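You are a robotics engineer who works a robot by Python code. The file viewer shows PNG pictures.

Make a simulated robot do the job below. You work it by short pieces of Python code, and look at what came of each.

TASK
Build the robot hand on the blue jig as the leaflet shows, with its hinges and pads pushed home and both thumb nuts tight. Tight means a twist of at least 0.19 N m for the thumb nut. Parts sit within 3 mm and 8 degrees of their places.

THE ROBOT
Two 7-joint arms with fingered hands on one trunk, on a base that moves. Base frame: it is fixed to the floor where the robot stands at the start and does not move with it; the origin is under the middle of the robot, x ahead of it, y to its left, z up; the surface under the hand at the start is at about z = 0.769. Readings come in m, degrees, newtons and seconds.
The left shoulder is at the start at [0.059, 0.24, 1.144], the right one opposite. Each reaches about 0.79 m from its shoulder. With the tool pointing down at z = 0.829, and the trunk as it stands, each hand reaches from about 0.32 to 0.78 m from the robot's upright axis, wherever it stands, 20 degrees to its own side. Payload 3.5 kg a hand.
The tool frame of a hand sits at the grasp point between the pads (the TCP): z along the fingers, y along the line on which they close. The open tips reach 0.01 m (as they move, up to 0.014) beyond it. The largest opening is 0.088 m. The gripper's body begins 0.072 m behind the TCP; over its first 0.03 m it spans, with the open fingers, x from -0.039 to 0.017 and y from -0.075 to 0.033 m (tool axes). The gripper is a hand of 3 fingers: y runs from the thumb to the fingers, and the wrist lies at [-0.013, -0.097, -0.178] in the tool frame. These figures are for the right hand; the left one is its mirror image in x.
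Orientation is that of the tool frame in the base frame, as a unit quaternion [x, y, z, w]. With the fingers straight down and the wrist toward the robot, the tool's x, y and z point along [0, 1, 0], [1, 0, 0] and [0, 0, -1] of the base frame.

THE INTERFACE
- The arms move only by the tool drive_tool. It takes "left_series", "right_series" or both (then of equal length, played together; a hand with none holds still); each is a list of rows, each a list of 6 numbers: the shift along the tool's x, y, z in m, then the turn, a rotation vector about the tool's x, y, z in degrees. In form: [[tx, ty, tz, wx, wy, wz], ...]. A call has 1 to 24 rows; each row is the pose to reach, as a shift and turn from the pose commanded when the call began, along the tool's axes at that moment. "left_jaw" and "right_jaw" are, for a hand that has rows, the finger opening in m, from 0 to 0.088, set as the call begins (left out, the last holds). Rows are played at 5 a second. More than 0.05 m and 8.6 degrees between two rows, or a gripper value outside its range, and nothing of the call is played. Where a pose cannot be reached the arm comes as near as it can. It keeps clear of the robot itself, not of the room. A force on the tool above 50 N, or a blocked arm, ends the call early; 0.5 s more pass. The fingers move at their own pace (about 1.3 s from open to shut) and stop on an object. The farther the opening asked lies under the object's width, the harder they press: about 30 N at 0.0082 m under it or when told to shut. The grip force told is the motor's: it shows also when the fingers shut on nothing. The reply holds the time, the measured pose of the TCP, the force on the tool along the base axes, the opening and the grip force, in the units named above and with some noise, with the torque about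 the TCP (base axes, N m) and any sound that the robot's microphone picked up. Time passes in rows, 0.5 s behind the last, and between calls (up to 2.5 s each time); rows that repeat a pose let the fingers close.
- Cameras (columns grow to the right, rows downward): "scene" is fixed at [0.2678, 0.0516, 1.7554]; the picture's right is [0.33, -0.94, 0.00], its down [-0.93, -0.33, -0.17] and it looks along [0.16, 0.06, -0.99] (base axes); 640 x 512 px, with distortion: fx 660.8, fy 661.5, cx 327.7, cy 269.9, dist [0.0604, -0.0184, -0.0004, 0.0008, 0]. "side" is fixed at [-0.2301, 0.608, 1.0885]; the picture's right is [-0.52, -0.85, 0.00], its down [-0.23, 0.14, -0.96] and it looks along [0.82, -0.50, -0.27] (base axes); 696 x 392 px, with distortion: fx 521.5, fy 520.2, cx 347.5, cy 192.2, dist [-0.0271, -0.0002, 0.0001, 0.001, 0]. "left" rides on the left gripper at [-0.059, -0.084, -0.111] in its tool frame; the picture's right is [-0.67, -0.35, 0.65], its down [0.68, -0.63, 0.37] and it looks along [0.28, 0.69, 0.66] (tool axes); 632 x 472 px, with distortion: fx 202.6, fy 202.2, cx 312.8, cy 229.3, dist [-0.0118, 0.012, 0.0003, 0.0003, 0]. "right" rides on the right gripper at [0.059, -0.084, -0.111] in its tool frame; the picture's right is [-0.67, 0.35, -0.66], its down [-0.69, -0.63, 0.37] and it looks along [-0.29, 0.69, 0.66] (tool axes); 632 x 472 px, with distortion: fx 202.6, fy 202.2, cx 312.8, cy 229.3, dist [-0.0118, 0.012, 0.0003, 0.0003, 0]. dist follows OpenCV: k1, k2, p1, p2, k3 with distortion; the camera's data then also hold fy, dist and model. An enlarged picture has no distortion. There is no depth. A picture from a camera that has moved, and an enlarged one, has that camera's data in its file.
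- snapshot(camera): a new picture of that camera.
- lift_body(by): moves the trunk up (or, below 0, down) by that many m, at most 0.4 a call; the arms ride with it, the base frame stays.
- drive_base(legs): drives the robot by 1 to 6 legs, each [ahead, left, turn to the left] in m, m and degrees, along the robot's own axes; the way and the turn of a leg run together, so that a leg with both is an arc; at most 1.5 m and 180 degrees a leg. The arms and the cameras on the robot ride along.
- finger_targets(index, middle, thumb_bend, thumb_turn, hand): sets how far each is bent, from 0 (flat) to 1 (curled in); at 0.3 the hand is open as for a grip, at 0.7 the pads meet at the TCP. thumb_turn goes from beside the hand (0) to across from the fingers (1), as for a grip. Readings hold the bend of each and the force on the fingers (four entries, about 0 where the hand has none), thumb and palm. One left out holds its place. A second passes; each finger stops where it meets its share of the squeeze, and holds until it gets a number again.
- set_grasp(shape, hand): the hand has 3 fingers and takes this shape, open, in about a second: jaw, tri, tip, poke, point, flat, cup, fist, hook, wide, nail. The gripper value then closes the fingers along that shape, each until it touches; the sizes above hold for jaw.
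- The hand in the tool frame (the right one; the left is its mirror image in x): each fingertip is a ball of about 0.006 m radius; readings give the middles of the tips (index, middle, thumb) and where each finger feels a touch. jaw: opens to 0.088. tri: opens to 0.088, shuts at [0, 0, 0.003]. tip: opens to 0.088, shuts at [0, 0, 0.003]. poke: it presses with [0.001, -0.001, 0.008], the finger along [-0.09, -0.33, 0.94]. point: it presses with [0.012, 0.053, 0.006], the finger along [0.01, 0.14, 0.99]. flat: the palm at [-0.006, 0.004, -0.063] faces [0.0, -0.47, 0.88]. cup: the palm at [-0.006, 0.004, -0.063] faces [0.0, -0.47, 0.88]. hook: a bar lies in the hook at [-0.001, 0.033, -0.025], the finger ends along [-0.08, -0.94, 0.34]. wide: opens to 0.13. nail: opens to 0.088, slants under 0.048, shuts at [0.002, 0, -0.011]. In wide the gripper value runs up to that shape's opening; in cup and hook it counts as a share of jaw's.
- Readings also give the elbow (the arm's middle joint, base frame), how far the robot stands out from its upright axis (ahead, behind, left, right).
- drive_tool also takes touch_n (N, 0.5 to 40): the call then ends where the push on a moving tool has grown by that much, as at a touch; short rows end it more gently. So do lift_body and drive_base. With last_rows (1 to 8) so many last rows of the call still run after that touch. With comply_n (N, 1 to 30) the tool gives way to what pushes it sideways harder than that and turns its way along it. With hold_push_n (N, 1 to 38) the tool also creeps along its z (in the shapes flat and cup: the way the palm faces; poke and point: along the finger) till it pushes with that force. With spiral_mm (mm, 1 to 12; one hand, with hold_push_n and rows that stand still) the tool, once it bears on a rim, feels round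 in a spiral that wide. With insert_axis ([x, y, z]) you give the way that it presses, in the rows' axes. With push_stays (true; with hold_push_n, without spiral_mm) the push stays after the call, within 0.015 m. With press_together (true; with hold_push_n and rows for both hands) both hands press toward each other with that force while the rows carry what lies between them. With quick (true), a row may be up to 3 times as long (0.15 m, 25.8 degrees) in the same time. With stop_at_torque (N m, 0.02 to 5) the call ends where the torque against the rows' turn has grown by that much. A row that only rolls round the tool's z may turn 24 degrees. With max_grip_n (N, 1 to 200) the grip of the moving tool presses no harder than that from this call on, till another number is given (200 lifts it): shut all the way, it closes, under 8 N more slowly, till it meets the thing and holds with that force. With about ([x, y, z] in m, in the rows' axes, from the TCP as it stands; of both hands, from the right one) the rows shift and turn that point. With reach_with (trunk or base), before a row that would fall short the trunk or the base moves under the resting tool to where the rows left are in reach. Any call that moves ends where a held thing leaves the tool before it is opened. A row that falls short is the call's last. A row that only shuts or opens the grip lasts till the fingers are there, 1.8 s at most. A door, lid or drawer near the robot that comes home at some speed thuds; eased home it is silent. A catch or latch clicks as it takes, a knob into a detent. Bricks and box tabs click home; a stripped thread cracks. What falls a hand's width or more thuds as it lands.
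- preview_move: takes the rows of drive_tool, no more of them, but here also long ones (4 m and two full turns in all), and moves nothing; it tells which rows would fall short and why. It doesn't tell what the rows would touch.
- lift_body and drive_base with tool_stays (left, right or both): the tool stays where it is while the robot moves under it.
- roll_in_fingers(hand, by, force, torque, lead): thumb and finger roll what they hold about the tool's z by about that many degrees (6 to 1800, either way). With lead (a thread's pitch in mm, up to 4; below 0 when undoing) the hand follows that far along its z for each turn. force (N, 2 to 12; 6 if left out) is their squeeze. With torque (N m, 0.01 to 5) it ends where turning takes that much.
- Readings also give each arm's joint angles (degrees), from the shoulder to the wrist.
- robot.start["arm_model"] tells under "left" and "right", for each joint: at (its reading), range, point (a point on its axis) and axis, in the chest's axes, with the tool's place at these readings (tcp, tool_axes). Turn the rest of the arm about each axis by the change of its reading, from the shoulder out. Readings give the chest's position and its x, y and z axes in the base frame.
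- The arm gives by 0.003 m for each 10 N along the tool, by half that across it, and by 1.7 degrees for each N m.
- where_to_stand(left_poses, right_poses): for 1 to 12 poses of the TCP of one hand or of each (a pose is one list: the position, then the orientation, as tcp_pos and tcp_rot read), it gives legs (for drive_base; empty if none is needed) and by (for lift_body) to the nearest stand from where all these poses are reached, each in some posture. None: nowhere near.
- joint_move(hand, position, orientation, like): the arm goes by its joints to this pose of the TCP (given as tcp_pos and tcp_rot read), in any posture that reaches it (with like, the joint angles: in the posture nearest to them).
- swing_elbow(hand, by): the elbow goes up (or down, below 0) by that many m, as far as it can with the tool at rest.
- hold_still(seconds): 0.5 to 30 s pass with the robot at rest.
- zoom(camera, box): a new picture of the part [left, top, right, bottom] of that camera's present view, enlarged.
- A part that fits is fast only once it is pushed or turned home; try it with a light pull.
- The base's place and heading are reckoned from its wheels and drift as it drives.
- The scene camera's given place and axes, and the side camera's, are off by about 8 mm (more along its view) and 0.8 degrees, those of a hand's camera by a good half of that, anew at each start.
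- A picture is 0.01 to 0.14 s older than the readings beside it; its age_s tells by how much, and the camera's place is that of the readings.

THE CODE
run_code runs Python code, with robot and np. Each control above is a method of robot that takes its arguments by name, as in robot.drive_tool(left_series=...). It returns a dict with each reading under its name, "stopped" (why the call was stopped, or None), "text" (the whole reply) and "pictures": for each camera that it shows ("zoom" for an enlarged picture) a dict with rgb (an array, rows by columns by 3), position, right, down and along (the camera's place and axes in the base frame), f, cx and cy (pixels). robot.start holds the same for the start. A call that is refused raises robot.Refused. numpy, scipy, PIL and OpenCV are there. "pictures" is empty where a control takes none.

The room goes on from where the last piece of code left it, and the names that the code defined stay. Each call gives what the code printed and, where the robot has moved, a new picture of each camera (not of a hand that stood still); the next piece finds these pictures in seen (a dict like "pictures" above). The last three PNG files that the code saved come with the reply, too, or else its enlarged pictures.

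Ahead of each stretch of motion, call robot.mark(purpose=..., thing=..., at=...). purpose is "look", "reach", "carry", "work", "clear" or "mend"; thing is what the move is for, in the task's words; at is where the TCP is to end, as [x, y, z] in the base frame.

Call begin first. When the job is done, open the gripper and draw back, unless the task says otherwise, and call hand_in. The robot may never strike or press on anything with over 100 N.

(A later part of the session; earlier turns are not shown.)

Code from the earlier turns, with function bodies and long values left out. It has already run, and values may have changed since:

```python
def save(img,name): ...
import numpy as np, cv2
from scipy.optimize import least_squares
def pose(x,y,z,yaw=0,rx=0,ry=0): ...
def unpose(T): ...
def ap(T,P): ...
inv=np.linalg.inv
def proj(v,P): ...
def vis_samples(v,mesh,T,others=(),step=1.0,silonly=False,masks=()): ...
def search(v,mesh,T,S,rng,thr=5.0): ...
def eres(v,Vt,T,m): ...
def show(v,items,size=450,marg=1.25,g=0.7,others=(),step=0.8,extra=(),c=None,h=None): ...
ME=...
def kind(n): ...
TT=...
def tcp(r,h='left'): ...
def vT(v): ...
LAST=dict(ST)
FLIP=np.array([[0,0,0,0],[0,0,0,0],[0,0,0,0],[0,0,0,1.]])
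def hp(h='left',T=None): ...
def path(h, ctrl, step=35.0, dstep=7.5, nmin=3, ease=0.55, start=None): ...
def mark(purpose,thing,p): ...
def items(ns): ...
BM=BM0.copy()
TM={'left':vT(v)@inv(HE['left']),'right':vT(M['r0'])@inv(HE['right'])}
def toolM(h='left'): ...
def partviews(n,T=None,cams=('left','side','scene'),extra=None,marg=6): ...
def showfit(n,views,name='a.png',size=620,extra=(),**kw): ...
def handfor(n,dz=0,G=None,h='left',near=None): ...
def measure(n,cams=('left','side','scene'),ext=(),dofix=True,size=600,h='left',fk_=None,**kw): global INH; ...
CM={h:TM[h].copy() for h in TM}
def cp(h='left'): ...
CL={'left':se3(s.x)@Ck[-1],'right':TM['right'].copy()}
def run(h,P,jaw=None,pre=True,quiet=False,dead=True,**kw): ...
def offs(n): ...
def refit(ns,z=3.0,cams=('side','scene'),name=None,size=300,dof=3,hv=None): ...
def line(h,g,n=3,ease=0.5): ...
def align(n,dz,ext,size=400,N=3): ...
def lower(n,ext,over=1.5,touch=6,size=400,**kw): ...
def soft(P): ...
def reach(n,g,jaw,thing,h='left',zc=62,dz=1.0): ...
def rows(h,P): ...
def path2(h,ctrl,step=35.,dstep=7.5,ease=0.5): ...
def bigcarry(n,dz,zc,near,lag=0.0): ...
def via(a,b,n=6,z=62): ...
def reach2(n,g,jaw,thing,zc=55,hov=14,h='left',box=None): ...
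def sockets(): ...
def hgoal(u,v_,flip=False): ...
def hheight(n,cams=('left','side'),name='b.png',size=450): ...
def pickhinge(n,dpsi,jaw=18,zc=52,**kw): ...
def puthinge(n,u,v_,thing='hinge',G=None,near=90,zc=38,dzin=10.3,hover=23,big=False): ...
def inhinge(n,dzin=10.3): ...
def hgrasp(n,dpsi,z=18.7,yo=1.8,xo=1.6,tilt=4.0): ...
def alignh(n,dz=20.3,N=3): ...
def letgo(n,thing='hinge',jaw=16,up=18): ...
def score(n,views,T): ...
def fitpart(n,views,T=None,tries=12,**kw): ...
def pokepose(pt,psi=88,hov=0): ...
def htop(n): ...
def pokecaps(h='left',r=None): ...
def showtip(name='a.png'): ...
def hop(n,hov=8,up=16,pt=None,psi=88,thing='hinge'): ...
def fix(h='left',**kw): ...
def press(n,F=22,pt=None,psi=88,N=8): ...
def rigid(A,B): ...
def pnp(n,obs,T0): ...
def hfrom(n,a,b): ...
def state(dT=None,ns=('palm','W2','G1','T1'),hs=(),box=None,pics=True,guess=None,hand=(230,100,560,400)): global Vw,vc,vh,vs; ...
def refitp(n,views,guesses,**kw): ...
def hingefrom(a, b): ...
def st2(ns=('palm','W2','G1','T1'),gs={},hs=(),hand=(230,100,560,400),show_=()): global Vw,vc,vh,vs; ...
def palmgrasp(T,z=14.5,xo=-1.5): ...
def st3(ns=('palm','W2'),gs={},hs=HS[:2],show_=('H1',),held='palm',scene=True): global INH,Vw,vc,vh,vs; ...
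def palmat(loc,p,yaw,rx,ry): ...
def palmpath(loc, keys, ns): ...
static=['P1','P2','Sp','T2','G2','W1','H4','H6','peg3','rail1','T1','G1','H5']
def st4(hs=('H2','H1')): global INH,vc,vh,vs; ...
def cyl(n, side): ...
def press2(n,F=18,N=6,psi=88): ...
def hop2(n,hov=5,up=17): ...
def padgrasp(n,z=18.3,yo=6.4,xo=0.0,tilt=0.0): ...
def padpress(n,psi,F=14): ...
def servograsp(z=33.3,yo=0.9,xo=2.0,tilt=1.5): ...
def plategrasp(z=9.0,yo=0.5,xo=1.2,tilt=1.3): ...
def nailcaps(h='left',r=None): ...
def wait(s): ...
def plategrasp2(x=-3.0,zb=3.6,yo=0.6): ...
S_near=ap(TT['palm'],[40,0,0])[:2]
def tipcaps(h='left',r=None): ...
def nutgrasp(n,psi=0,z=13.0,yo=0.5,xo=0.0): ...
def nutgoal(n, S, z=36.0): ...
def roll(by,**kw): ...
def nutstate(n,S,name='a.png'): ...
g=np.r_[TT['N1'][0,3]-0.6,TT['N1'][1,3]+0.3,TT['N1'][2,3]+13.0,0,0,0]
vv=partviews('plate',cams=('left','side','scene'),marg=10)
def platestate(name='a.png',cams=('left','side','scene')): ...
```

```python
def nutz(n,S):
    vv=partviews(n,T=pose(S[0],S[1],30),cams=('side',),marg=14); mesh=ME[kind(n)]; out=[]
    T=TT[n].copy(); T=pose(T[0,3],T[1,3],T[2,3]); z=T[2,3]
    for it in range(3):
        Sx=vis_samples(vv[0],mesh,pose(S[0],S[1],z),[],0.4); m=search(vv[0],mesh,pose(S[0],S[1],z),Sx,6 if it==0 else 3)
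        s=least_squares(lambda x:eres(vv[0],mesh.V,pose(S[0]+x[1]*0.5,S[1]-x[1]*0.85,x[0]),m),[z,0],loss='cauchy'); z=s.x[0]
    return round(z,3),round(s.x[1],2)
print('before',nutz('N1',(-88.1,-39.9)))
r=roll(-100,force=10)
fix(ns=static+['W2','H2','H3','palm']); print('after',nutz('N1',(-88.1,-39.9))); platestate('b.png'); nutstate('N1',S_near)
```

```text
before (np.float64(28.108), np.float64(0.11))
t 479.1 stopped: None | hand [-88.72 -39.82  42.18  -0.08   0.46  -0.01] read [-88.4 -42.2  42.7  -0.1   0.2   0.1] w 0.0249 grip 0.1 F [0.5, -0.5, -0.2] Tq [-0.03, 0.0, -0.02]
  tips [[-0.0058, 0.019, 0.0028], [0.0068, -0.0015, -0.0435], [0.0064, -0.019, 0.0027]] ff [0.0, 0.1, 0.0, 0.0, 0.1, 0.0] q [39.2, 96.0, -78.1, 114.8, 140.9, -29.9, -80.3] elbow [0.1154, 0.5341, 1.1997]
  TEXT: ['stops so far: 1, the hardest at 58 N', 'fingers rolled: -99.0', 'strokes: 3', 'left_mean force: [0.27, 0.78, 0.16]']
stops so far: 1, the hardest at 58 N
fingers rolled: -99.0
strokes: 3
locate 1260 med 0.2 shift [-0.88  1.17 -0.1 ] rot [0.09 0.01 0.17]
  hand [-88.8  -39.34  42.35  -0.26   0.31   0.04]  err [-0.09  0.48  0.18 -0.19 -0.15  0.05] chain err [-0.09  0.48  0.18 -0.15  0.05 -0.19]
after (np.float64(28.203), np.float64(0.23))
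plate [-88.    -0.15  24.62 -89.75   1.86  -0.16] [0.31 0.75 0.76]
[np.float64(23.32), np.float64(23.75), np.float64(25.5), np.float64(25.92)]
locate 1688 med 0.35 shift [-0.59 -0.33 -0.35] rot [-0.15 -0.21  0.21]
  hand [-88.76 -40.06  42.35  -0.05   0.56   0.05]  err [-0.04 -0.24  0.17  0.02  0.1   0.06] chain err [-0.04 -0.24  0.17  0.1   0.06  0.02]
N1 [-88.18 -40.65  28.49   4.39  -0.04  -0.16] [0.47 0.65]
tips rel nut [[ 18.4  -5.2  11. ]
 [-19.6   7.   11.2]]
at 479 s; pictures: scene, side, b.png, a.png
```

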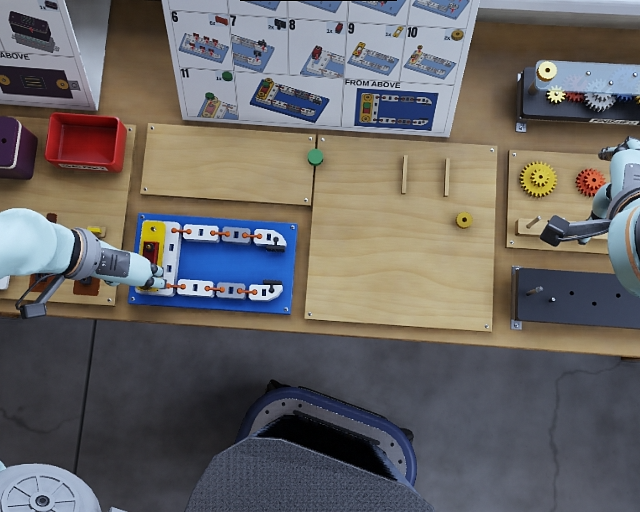

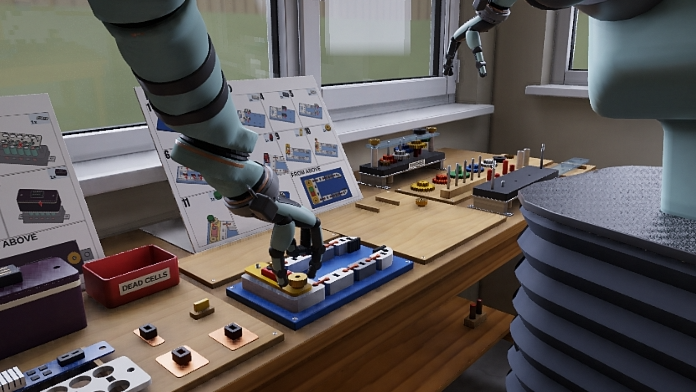

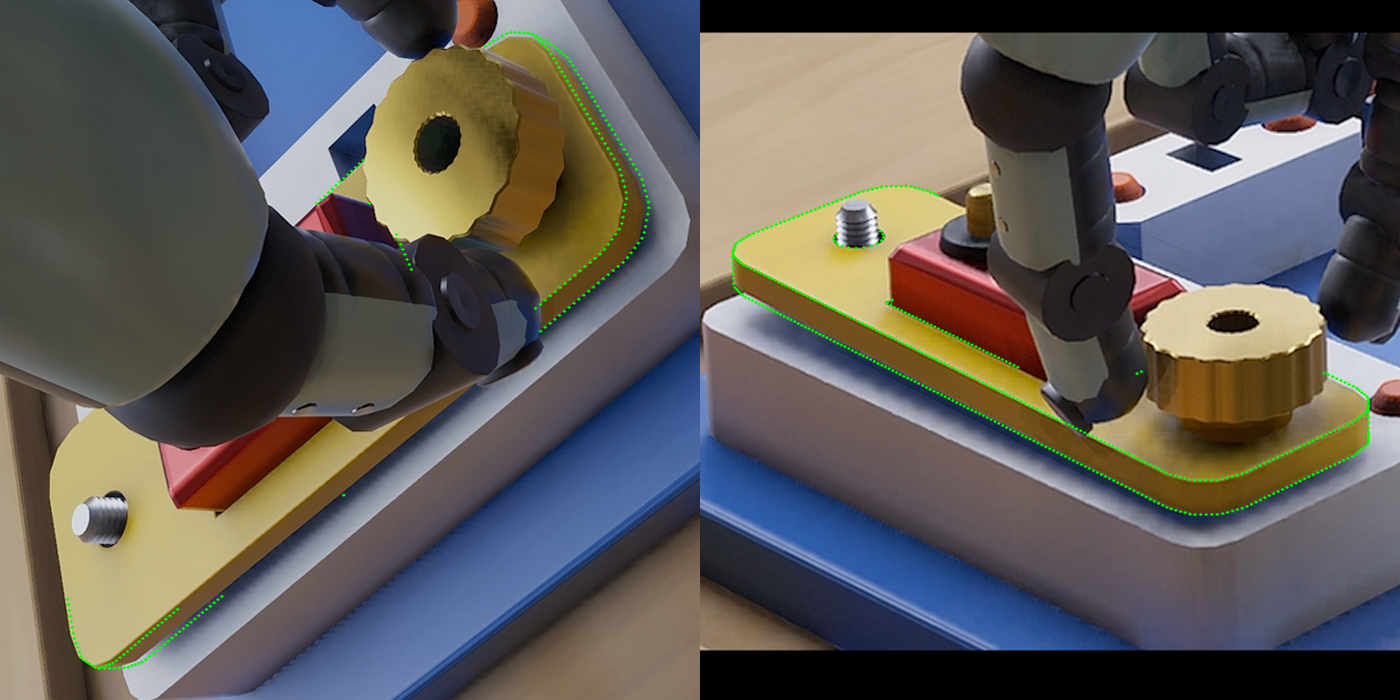

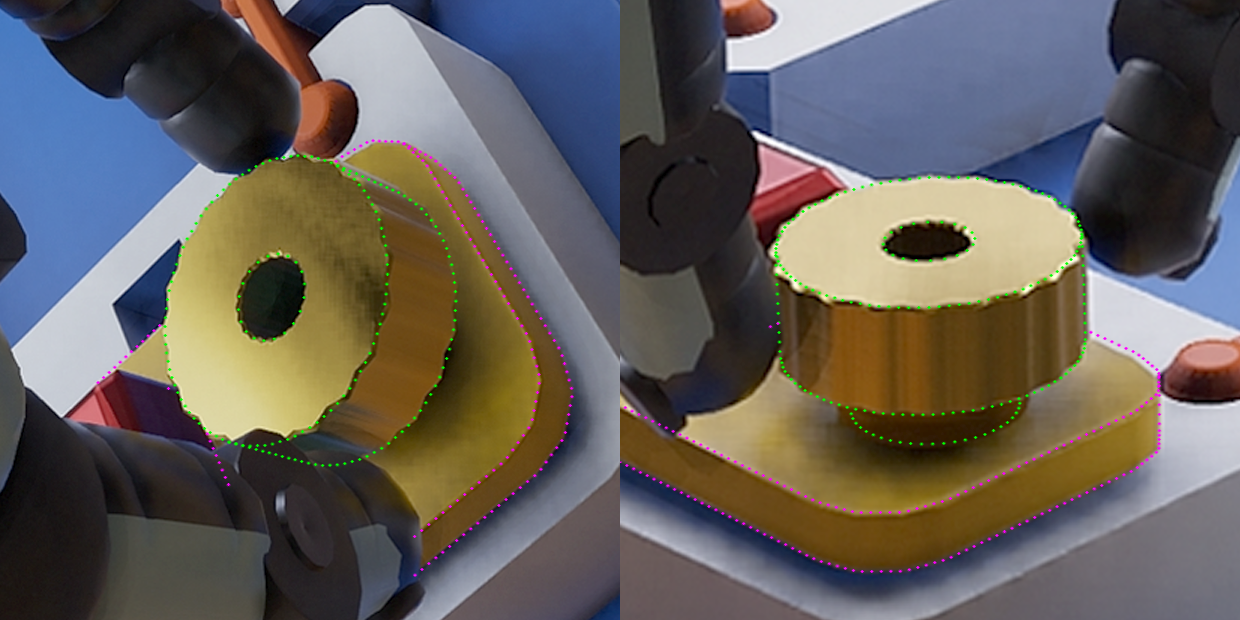

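```python
r=roll(-66,force=10)
fix(ns=static+['W2','H2','H3','palm']); print('after',nutz('N1',(-88.1,-39.9))); platestate('b.png',cams=('side','scene')); nutstate('N1',S_near)
vv=partviews('palm',cams=('side','scene')); refitp('palm',vv,[unpose(TT['palm'])],rngs=(5,3,2),dof=3)
```

```text
t 488.4 stopped: None | hand [-88.66 -40.09  42.35  -0.05   0.56   0.05] read [-88.3 -42.2  42.7  -0.1   0.2   0.1] w 0.0198 grip 0.0 F [-0.2, -0.2, 0.3] Tq [-0.02, 0.01, 0.03]
  tips [[-0.0039, 0.0196, 0.0037], [0.0074, -0.002, -0.0442], [0.005, -0.0167, 0.0037]] ff [0.1, 0.0, 0.1, 0.0, 0.0, 0.0] q [39.2, 96.0, -78.1, 114.8, 140.9, -30.0, -80.3] elbow [0.1154, 0.5341, 1.1997]
  TEXT: ['stops so far: 1, the hardest at 58 N', 'fingers rolled: -70.0', 'strokes: 3', 'left_mean force: [1.0, 1.55, 0.11]']
stops so far: 1, the hardest at 58 N
fingers rolled: -70.0
strokes: 3
locate 1280 med 0.39 shift [-1.62  1.   -1.49] rot [ 0.21 -0.33  0.47]
  hand [-88.9  -39.15  41.76  -0.42   0.69  -0.2 ]  err [-0.23  0.94 -0.59 -0.36  0.13 -0.26] chain err [-0.23  0.94 -0.59  0.13 -0.25 -0.36]
after (np.float64(28.641), np.float64(0.65))
plate [-87.66  -0.1   23.65 -89.34  -0.18  -0.25] [0.73 0.83]
[np.float64(23.78), np.float64(23.74), np.float64(23.57), np.float64(23.53)]
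locate 1673 med 0.38 shift [-1.1   0.2  -0.15] rot [-0.03 -0.1  -0.01]
  hand [-89.13 -40.11  42.41  -0.03   0.3   -0.01]  err [-0.47 -0.03  0.07  0.02 -0.26 -0.07] chain err [-0.47 -0.03  0.07 -0.26 -0.07  0.02]
N1 [-87.97 -40.86  28.82  -0.81   0.    -0.09] [0.47 0.7 ]
tips rel nut [[ 18.4  -3.1   9.9]
 [-17.9   5.8   9.9]]
palm [-88.16  -0.54   3.   -89.28   0.     0.  ] [0.87 0.93]
at 489 s; pictures: scene, side, b.png, a.png
```

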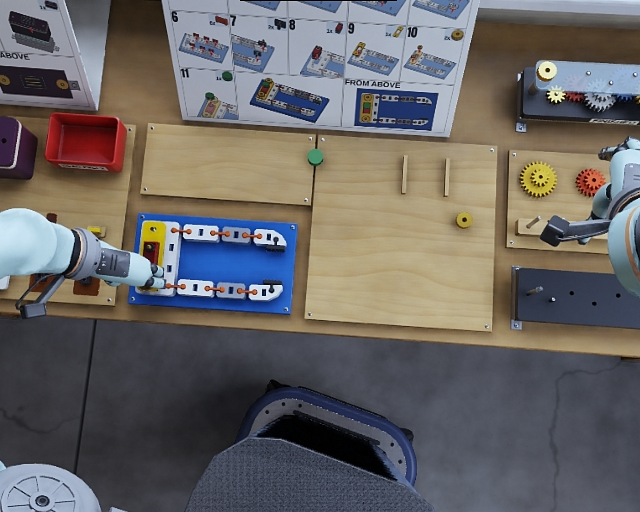

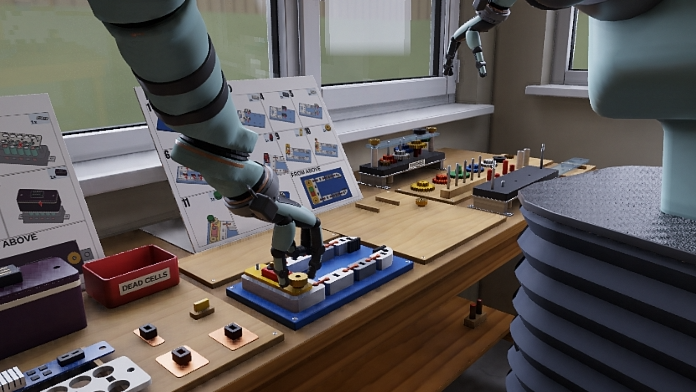

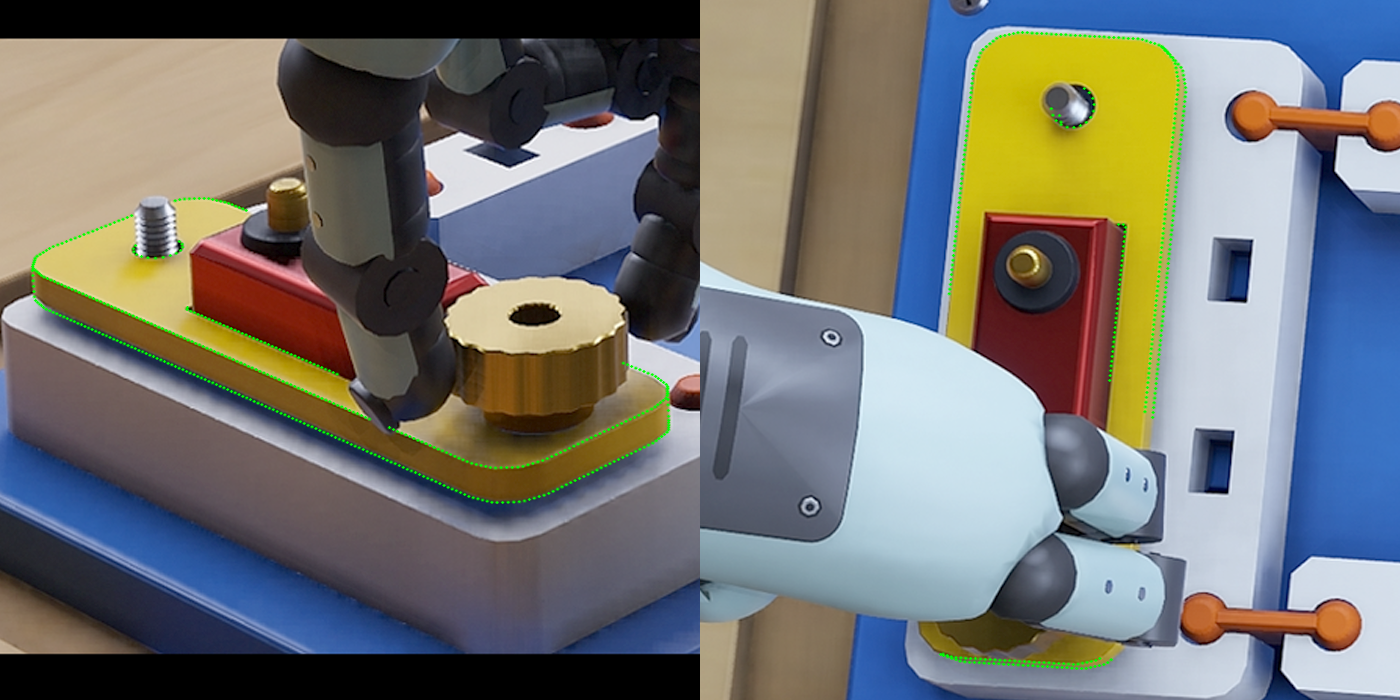

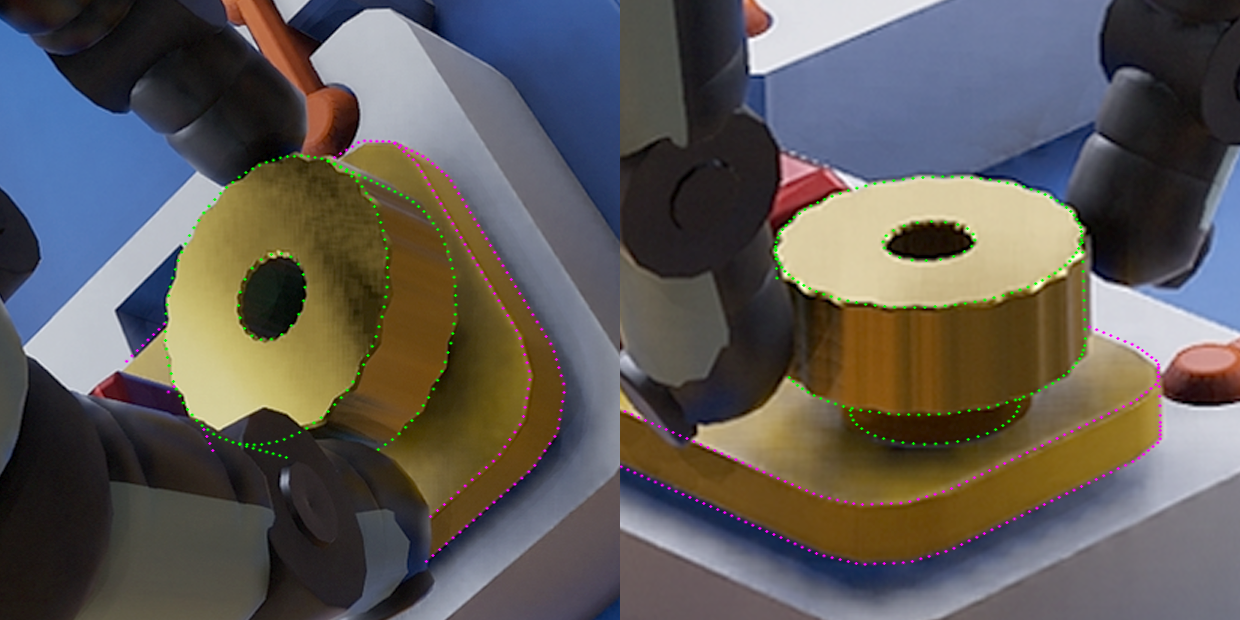

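```python
S_near=ap(TT['palm'],[40,0,0])[:2]; S_far=ap(TT['palm'],[-40,0,0])[:2]; TT['servo']=TT['palm']@pose(0,0,0,180); print(S_near,S_far)
gN=nutgrasp('N2',z=12.6,yo=0.0,xo=0.3); c=cp(); hov=14; g2=gN+[0,0,hov,0,0,0]
ctrl=[np.r_[c[:2],c[2]+20,c[3:]],np.r_[c[:2]*0.9+gN[:2]*0.1,72,0,0,0],np.r_[gN[:2]*0.92+c[:2]*0.08,64,gN[3:]],np.r_[gN[:2],g2[2]+16,gN[3:]],np.r_[gN[:2],g2[2]+7,gN[3:]],g2]
P=soft(path('left',ctrl,start=c,step=38)); P=[c,c,c+[0,0,6,0,0,0]]+P; print(len(P)); print(np.round(P[:7],1))
mark('reach','thumb nut',gN)
r=run('left',P,jaw=36); fix()
def showtips(n,name='a.png',cams=('left','side','scene')):
    tp=ap(toolM(),np.array(LAST['left_fingertips'])*1000); print('tips rel',(tp-TT[n][:3,3]).round(1)); vv=partviews(n,cams=cams,marg=25); ims=[]
    for w in vv:
        im=show(w,items([n]),500,marg=3.0); uv=proj(w,ap(TT[n],ME[kind(n)].V)); c_=(uv.max(0)+uv.min(0))/2; h_=(uv.max(0)-uv.min(0)).max()/2*3.0; k=250/h_
        for t in tp:
            p=(proj(w,t)[0]-(c_-h_))*k; z=ap(inv(vT(w)),t)[2]; cv2.circle(im,(int(p[0]),int(p[1])),int(6*w['f']/z*k),(255,0,255),1)
        ims.append(im)
    save(np.hstack(ims),name)
showtips('N2')
```

```text
[-87.6597 -40.5359] [-88.6596  39.4578]
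22
[[-89.1 -40.1  42.4  -0.    0.3  -0. ]
 [-89.1 -40.1  42.4  -0.    0.3  -0. ]
 [-89.1 -40.1  48.4  -0.    0.3  -0. ]
 [-84.8 -38.9  56.8  -0.    0.3  -0. ]
 [-68.5 -34.3  66.6  -0.    0.2  -0. ]
 [-45.4 -27.9  69.   -0.    0.1  -0. ]
 [-18.9 -20.4  69.7  -0.    0.1  -0. ]]
t 494.7 stopped: None | hand [374.37  89.81  26.6    0.     0.     0.  ] read [375.   89.1  25.4  -0.1  -0.1   0.4] w 0.0321 grip 0.0 F [-0.6, 0.4, -0.4] Tq [-0.02, -0.01, 0.0]
  tips [[0.0008, 0.0239, 0.0041], [0.0068, -0.0026, -0.0389], [0.0011, -0.0245, 0.0032]] ff [0.1, 0.1, 0.0, 0.0, 0.0, 0.0] q [74.1, 13.1, -77.5, 44.7, 113.7, -46.9, -29.6] elbow [0.3379, 0.2138, 1.0745]
  TEXT: ["left joints allow a turn about the tool's z of: [10.0, -10.0]", 'stops so far: 1, the hardest at 58 N']
locate 381 med 0.41 shift [-1.46  1.4  -1.18] rot [ 0.5  -0.   -0.14]
  hand [375.07  90.59  24.38  -0.42  -0.31  -0.1 ]  err [ 0.7   0.79 -2.22 -0.42 -0.31 -0.1 ] chain err [ 0.7   0.79 -2.22 -0.31 -0.1  -0.42]
tips rel [[ 24.6   1.1  20.3]
 [ -1.9   7.5  63.2]
 [-23.8   1.8  21.1]]
at 495 s; pictures: scene, left, side, a.png
```

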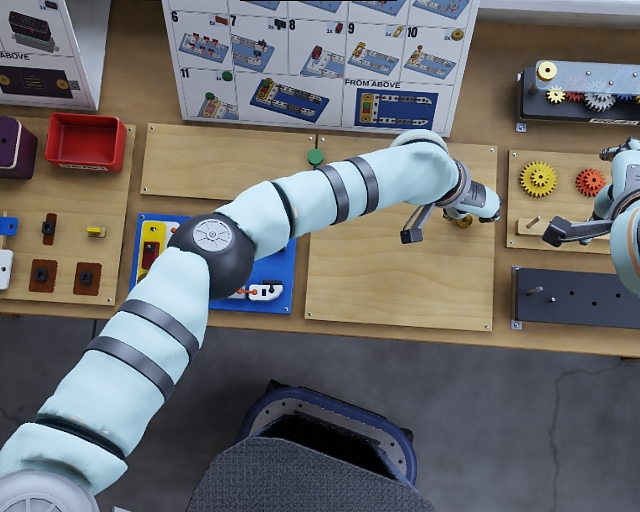

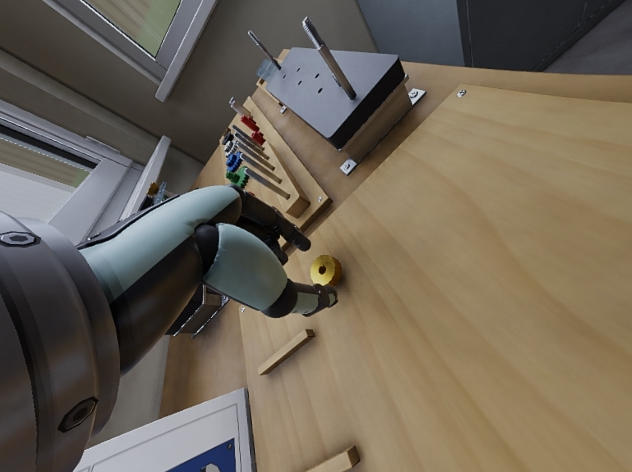

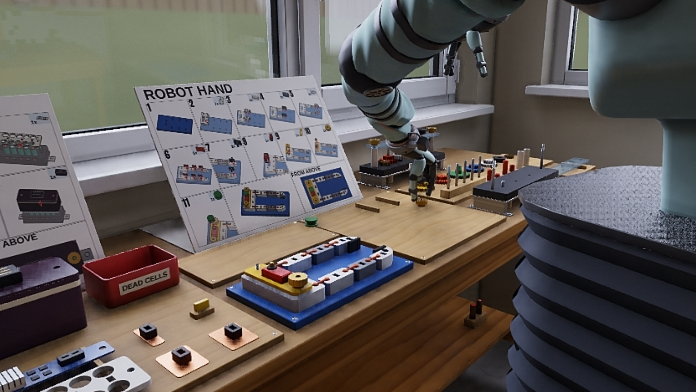

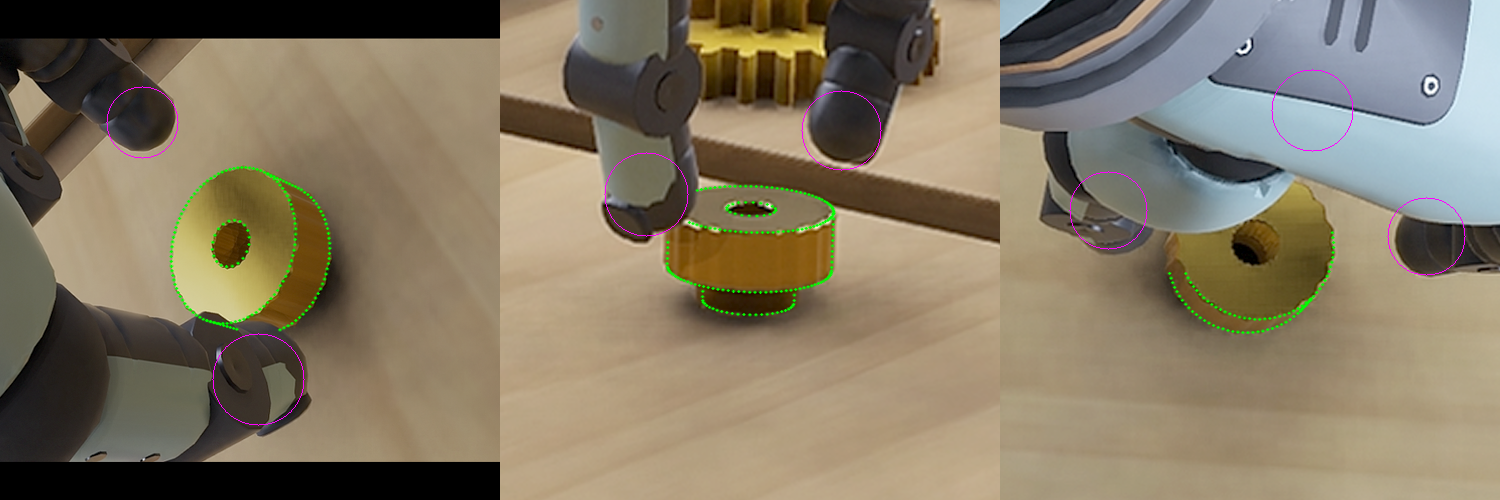

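```python
gN=nutgrasp('N2',z=12.5,yo=-0.3,xo=0.0)
r=run('left',[np.r_[gN[:2],z,gN[3:]] for z in (22.5,18,14.2,12.5)]); fix(); showtips('N2')
if np.linalg.norm(hp()[:3]-gN[:3])<2.0:
    Tm=TM['left'].copy(); c=cp(); rd0=inv(BM)@tcp(LAST,'left')
    r=run('left',[gN]*5,jaw=0,max_grip_n=10)
    TM['left']=Tm.copy(); TM['left'][:3,3]+=gN[:3]-c[:3]
    TT['N2']=pose(375.8,90.1,0,0); vv=partviews('N2',cams=('left','side','scene'),marg=8); TT['N2']=fitpart('N2',vv,rngs=(12,8,5,3,2),step=0.5,tries=4); showfit('N2',vv,'b.png',450,marg=1.6)
    INH=inv(TM['left'])@TT['N2']; print('in hand',unpose(FLIP@INH).round(2))
    print([None if t is None else ap(inv(INH),np.array(t)*1000).round(1) for t in LAST['left_touch']])
```

```text
t 495.7 stopped: None | hand [374.07  90.11  12.5    0.     0.     0.  ] read [374.1  89.   12.    0.5  -0.1   0.2] w 0.0321 grip 0.1 F [0.0, 0.3, 0.1] Tq [0.01, 0.01, -0.02]
  tips [[0.0008, 0.0239, 0.0041], [0.0068, -0.0026, -0.0389], [0.0011, -0.0245, 0.0032]] ff [0.0, 0.0, 0.0, 0.0, 0.0, 0.0] q [72.9, 11.7, -76.9, 42.2, 113.6, -46.5, -31.5] elbow [0.3351, 0.2056, 1.0654]
  TEXT: ["left joints allow a turn about the tool's z of: [10.0, -10.0]", 'stops so far: 1, the hardest at 58 N']
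locate 335 med 0.37 shift [-1.66  1.15  0.3 ] rot [ 0.61  0.03 -0.11]
  hand [373.87  90.54  12.83   0.08  -0.36  -0.2 ]  err [-0.2   0.44  0.33  0.08 -0.36 -0.2 ] chain err [-0.26  0.95  0.58 -0.36 -0.3  -0.03]
tips rel [[ 23.4   1.2   8.8]
 [ -3.2   7.5  51.7]
 [-25.    1.5   9.5]]
t 497.2 stopped: None | hand [374.07  90.11  12.5    0.     0.     0.  ] read [374.7  88.2  13.3   0.5   0.    0.2] w 0.0188 grip 4.5 F [-0.6, 0.0, 0.1] Tq [-0.01, 0.01, -0.01]
  tips [[-0.0002, 0.015, 0.0033], [0.0065, -0.0029, -0.0445], [0.0001, -0.0157, 0.0034]] ff [4.8, 0.0, 0.1, 0.0, 4.7, 0.1] q [72.9, 11.6, -77.0, 42.2, 113.5, -46.4, -31.4] elbow [0.3351, 0.2056, 1.0654]
  TEXT: ["left joints allow a turn about the tool's z of: [10.0, -10.0]", 'stops so far: 1, the hardest at 58 N', 'left_mean force: [0.01, -0.18, 0.13]', 'left_touch: [[-0.0012, 0.012, 0.0035], -, [0.001, -0.0115, 0.0025]]']
fit N2 [375.28  89.7    0.62   3.49  -0.69  -0.54] n [179, 233, 116] med [0.68, 0.37, 0.49] sd [ 0.07  0.04  0.06  4.99  5.2  32.29]
  score [0.55 0.77 0.61]
in hand [  1.22  -0.47 -11.98   3.41  -0.33  -0.34]
[array([10.8, -1.4,  8.4]), None, array([-12.6,   2.2,   9.6])]
at 497 s; pictures: scene, left, side, a.png, b.png
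```

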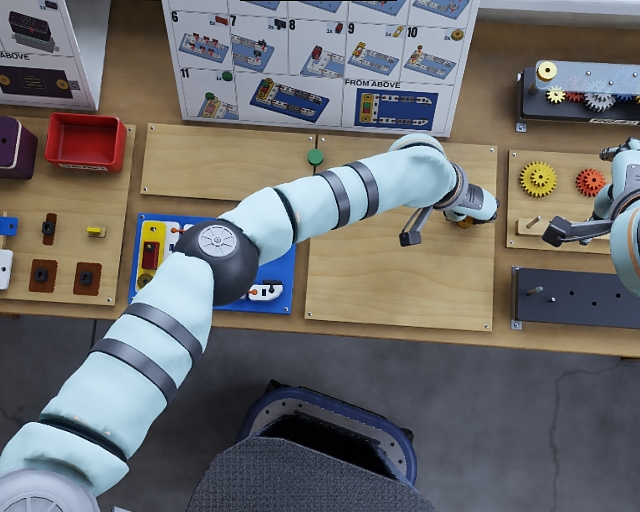

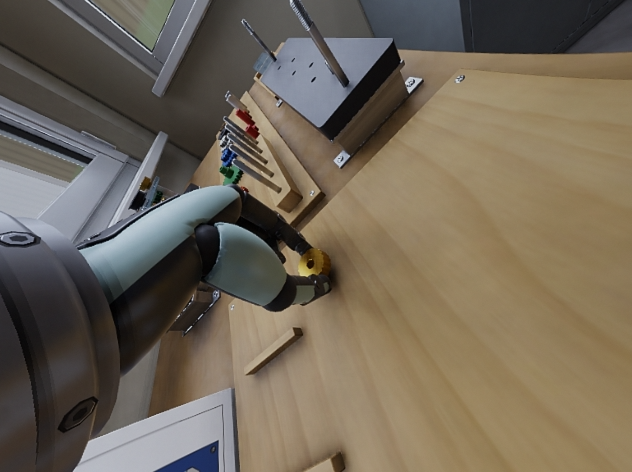

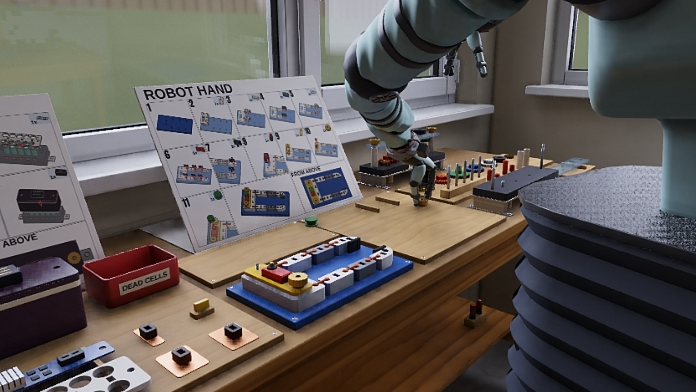

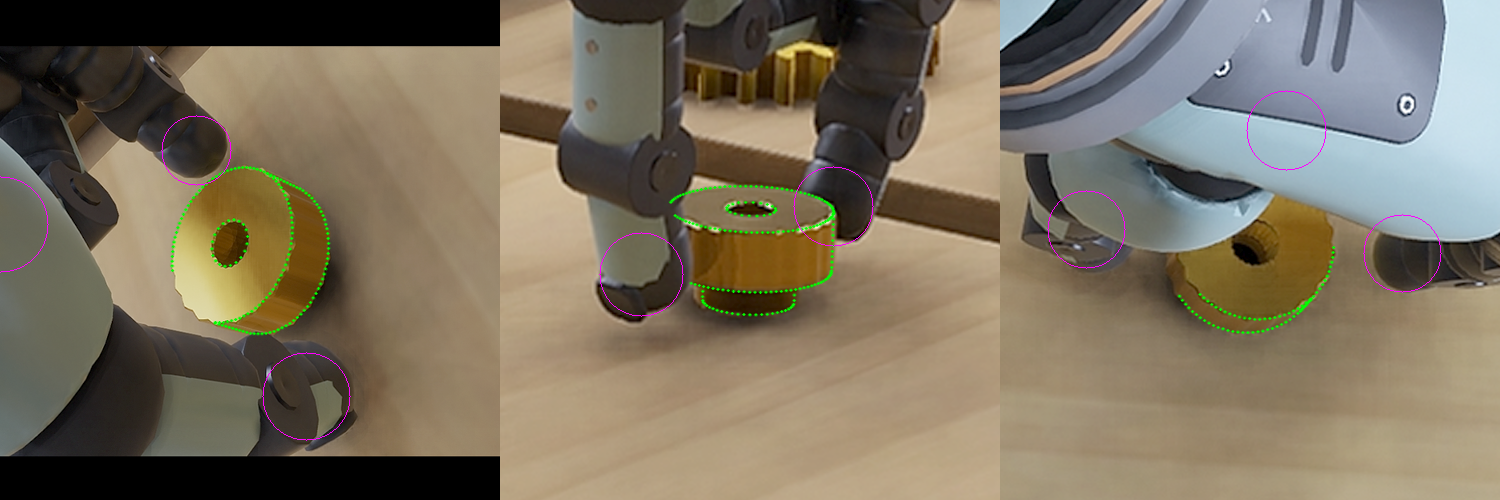

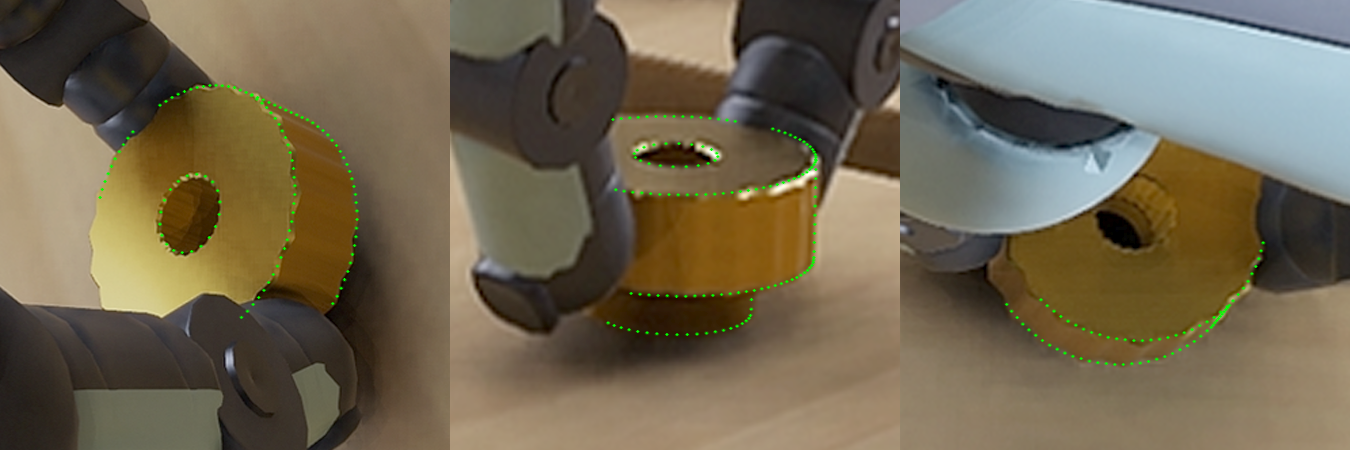

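```python
nutgoal('N2',S_far); c=cp(); mark('carry','thumb nut',handfor('N2',-4,near=0))
r=run('left',[c+[-d*0.1,0,d,0,0,0] for d in (4,12,20)])
tq=[None if t is None else ap(inv(INH),np.array(t)*1000).round(1) for t in LAST['left_touch']]; print(tq)
if LAST['left_finger forces'][4]>4 and all(6<tq[i][2]<12 for i in (0,2)):
    c=cp(); g=handfor('N2',4.5,near=0); zt=76
    ctrl=[np.r_[c[:2]*0.85+g[:2]*0.15,zt-8,c[3:]*0.8+g[3:]*0.2],np.r_[g[:2]*0.85+c[:2]*0.15,zt,g[3:]],np.r_[g[:2],zt-3,g[3:]],np.r_[g[:2],g[2]+7,g[3:]],g]
    P=soft(path('left',ctrl,start=c,step=31)); print(len(P))
    r=run('left',P)
    vv=measure('N2',cams=('left','side','scene'),ext=['palm'],size=520,rngs=(14,9,5,3,2),step=0.5,tries=4); print(offs('N2').round(2))
    print([None if t is None else ap(inv(INH),np.array(t)*1000).round(1) for t in LAST['left_touch']])
```

```text
t 498.1 stopped: None | hand [372.07  90.11  32.5    0.     0.     0.  ] read [373.6  87.5  32.    0.5   0.2   0.3] w 0.0187 grip 4.2 F [0.8, -0.2, -0.5] Tq [0.01, -0.02, 0.03]
  tips [[-0.0013, 0.0154, 0.0034], [0.0076, -0.002, -0.0476], [0.0001, -0.0157, 0.0034]] ff [4.1, 0.0, 0.0, 0.0, 4.0, 0.1] q [75.8, 15.0, -80.7, 47.8, 115.0, -45.2, -27.5] elbow [0.344, 0.2225, 1.0803]
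  TEXT: ["left joints allow a turn about the tool's z of: [10.0, -10.0]", 'stops so far: 1, the hardest at 58 N', 'left_touch: [[-0.0004, 0.0124, 0.0033], -, [0.0009, -0.0108, 0.0023]]']
[array([11.2, -0.7,  8.6]), None, array([-11.9,   2. ,   9.8])]
at 498 s; pictures: scene, left, side
```

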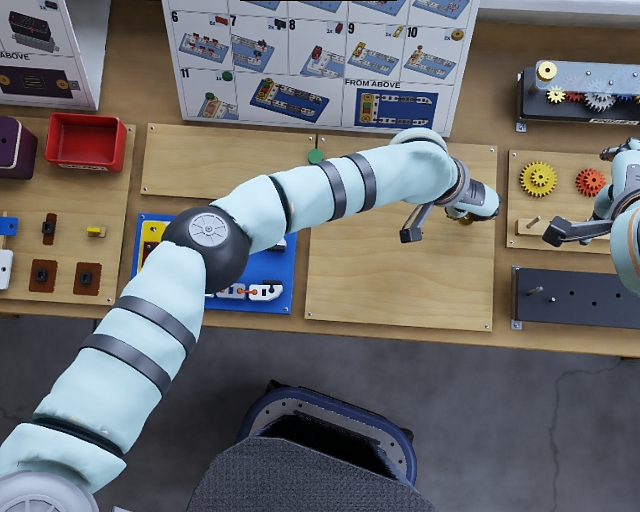

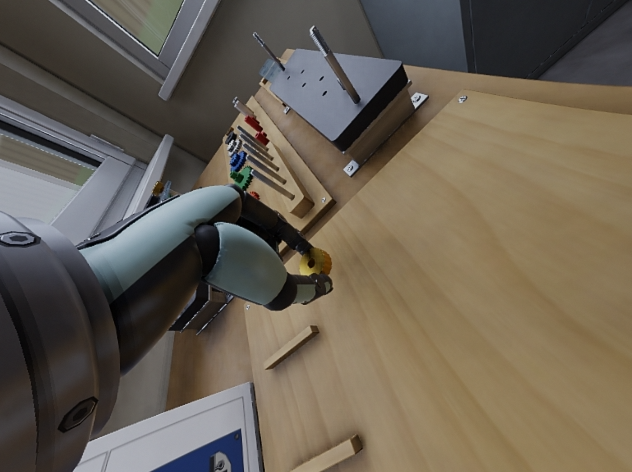

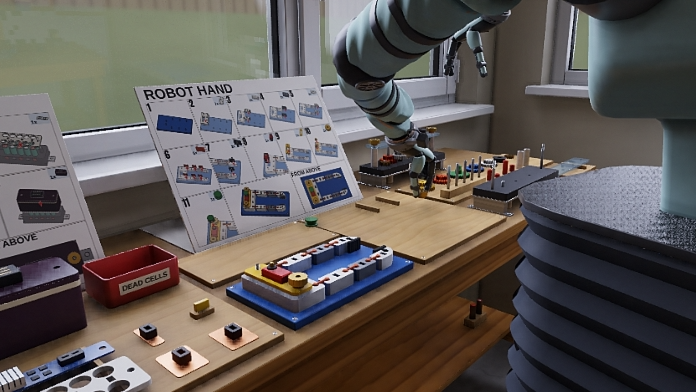

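```python
I0=INH.copy(); TT['N2']=TM['left']@INH; vv=partviews('N2',cams=('left',),marg=8); T=fitpart('N2',vv,rngs=(8,5,3,2),step=0.5,tries=0,prior=(1.5,40.)); d=unpose(inv(TT['N2'])@T); print('shift',d.round(2))
if np.linalg.norm(d[:3])<2 and np.linalg.norm(d[4:])<6:
    c=cp(); g=handfor('N2',4.5,near=0); zt=74
    ctrl=[np.r_[c[:2]*0.88+g[:2]*0.12,zt-12,c[3:]*0.8+g[3:]*0.2],np.r_[g[:2]*0.85+c[:2]*0.15,zt,g[3:]],np.r_[g[:2],zt-3,g[3:]],np.r_[g[:2],g[2]+7,g[3:]],g]
    P=soft(path('left',ctrl,start=c,step=29)); print(len(P))
    r=run('left',P)
    vv=measure('N2',cams=('left','side','scene'),ext=['palm'],size=520,rngs=(14,9,5,3,2),step=0.5,tries=4); print(offs('N2').round(2))
    print([None if t is None else ap(inv(INH),np.array(t)*1000).round(1) for t in LAST['left_touch']])
else: showfit('N2',vv,'a.png',500,marg=1.6)
```

```text
fit N2 [374.06  88.97  19.85   5.53  -0.84  -1.47] n [177] med [0.65] sd [ 0.32  0.15  0.37  6.04  7.51 28.19]
  score [0.57]
shift [ 0.72 -0.71 -0.67  2.11 -0.57 -1.1 ]
23
t 503.9 stopped: None | hand [-89.81  39.85  52.49  -0.     0.33   0.34] read [-89.5  35.9  53.7   0.    0.1   0.6] w 0.0175 grip 4.0 F [0.0, 0.3, -0.7] Tq [0.0, 0.01, 0.0]
  tips [[0.0001, 0.0146, 0.0046], [0.007, -0.0017, -0.0477], [-0.0011, -0.0158, 0.0035]] ff [3.8, 0.0, 0.0, 0.0, 3.8, 0.0] q [41.5, 88.5, -69.1, 99.7, 143.2, -45.7, -71.8] elbow [0.1446, 0.5297, 1.1719]
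  TEXT: ["left joints allow a turn about the tool's z of: [200.0, -30.0]", 'stops so far: 1, the hardest at 58 N', 'left_touch: [[-0.0011, 0.0113, 0.0028], -, [0.0, -0.0111, 0.0027]]']
locate 3551 med 0.3 shift [-1.25 -0.37  0.17] rot [-0.03 -0.07  0.04]
  hand [-90.15  38.42  53.69   0.     0.22   0.53]  err [-0.34 -1.43  1.2   0.   -0.11  0.19] chain err [-0.34 -1.43  1.2  -0.11  0.19  0.  ]
fit N2 [-89.14  37.84  41.32   2.9    0.67   0.97] n [166, 264, 122] med [0.74, 0.54, 0.48] sd [ 0.06  0.04  0.05  4.5   4.83 34.87]
  score [0.56 0.66 0.73]
  in hand [  1.12  -0.63 -12.36   2.9    0.45   0.44]
[-0.49 -1.62  5.32 -0.51  0.67  0.97]
[array([10.1, -0.9,  9.6]), None, array([-12.2,   1.3,   9.6])]
at 504 s; pictures: scene, left, side, a.png
```

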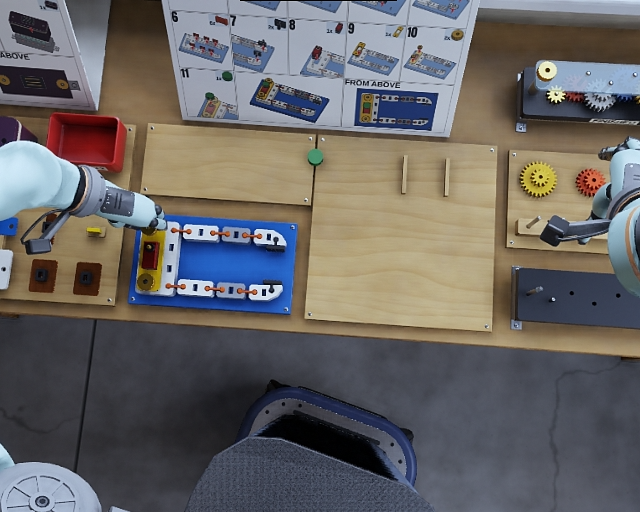

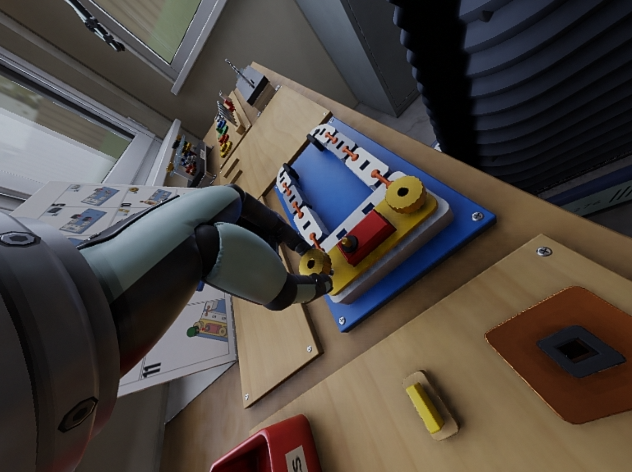

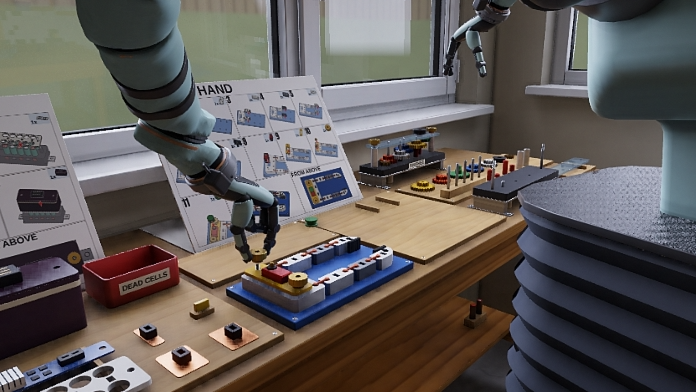

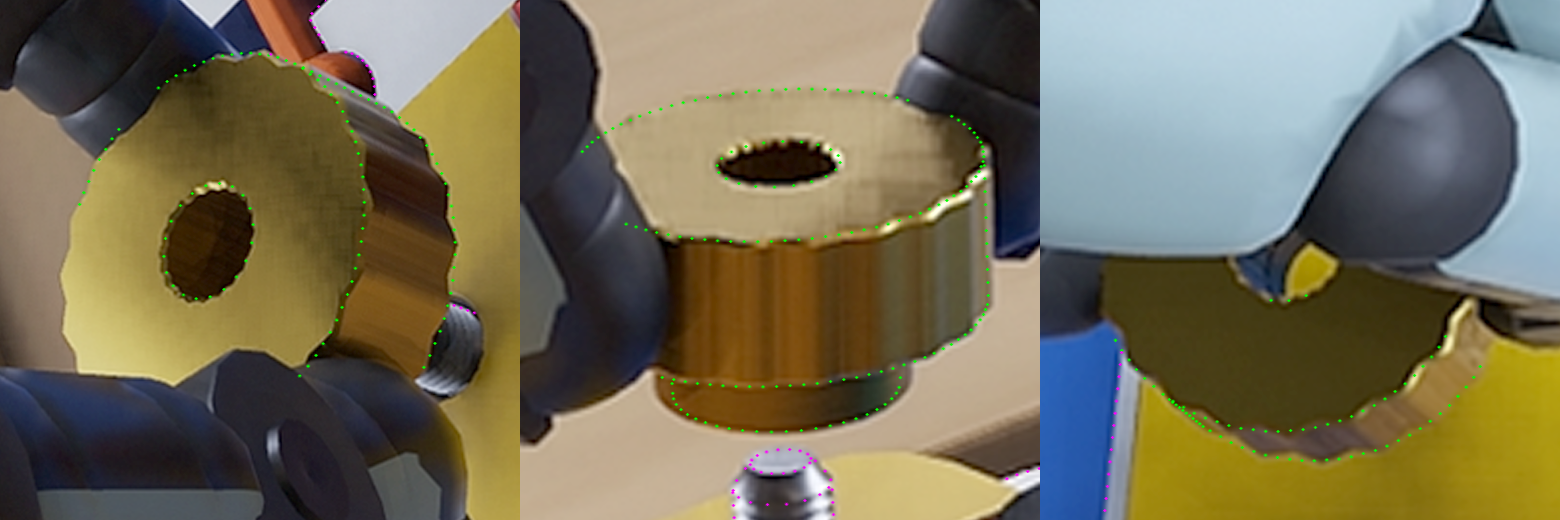

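```python
nutgoal('N2',S_far); t=handfor('N2',0,near=0)
P=[np.r_[t[:2],t[2]+d,t[3:]] for d in (4.4,2.6,1.2,0,-1,-2,-3,-3.8,-4.6,-5.4,-6.2)]
r=run('left',P,touch_n=2.2)
vv=measure('N2',cams=('left','side'),ext=['palm'],size=600,rngs=(14,9,5,3,2),step=0.5,tries=4); print(offs('N2').round(2))
```

```text
t 506.3 stopped: None | hand [-89.87  40.19  42.14  -0.    -0.45  -0.44] read [-89.3  38.1  44.5   0.   -0.4  -0.5] w 0.0204 grip 4.0 F [-0.6, 0.6, 1.0] Tq [0.05, -0.01, -0.02]
  tips [[-0.0007, 0.0149, 0.0031], [0.0068, -0.0024, -0.048], [-0.0014, -0.0165, 0.0023]] ff [4.0, 0.0, 0.0, 0.0, 4.5, 0.0] q [40.2, 86.6, -68.3, 97.0, 145.2, -46.6, -74.1] elbow [0.1451, 0.5268, 1.1629]
  TEXT: ["left joints allow a turn about the tool's z of: [200.0, -30.0]", 'stops so far: 1, the hardest at 58 N', 'left_touch: [[-0.0007, 0.0108, 0.0031], -, [-0.0007, -0.0118, 0.0018]]']
locate 3406 med 0.32 shift [-1.65  0.16  1.44] rot [-0.03 -0.08  0.  ]
  hand [-90.08  40.43  44.73  -0.03  -0.29  -0.55]  err [-0.21  0.24  2.59 -0.03  0.16 -0.12] chain err [-0.32  0.    2.66  0.12 -0.08 -0.05]
fit N2 [-88.18  40.34  31.9    7.41   0.67   0.52] n [157, 259] med [0.75, 0.52] sd [ 0.07  0.05  0.06  4.29  4.84 36.79]
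  score [0.53 0.64]
  in hand [  1.78  -0.02 -12.85   7.44   0.95   1.07]
[ 0.48  0.88 -4.1   4.51  0.67  0.52]
at 506 s; pictures: scene, left, side, a.png
```

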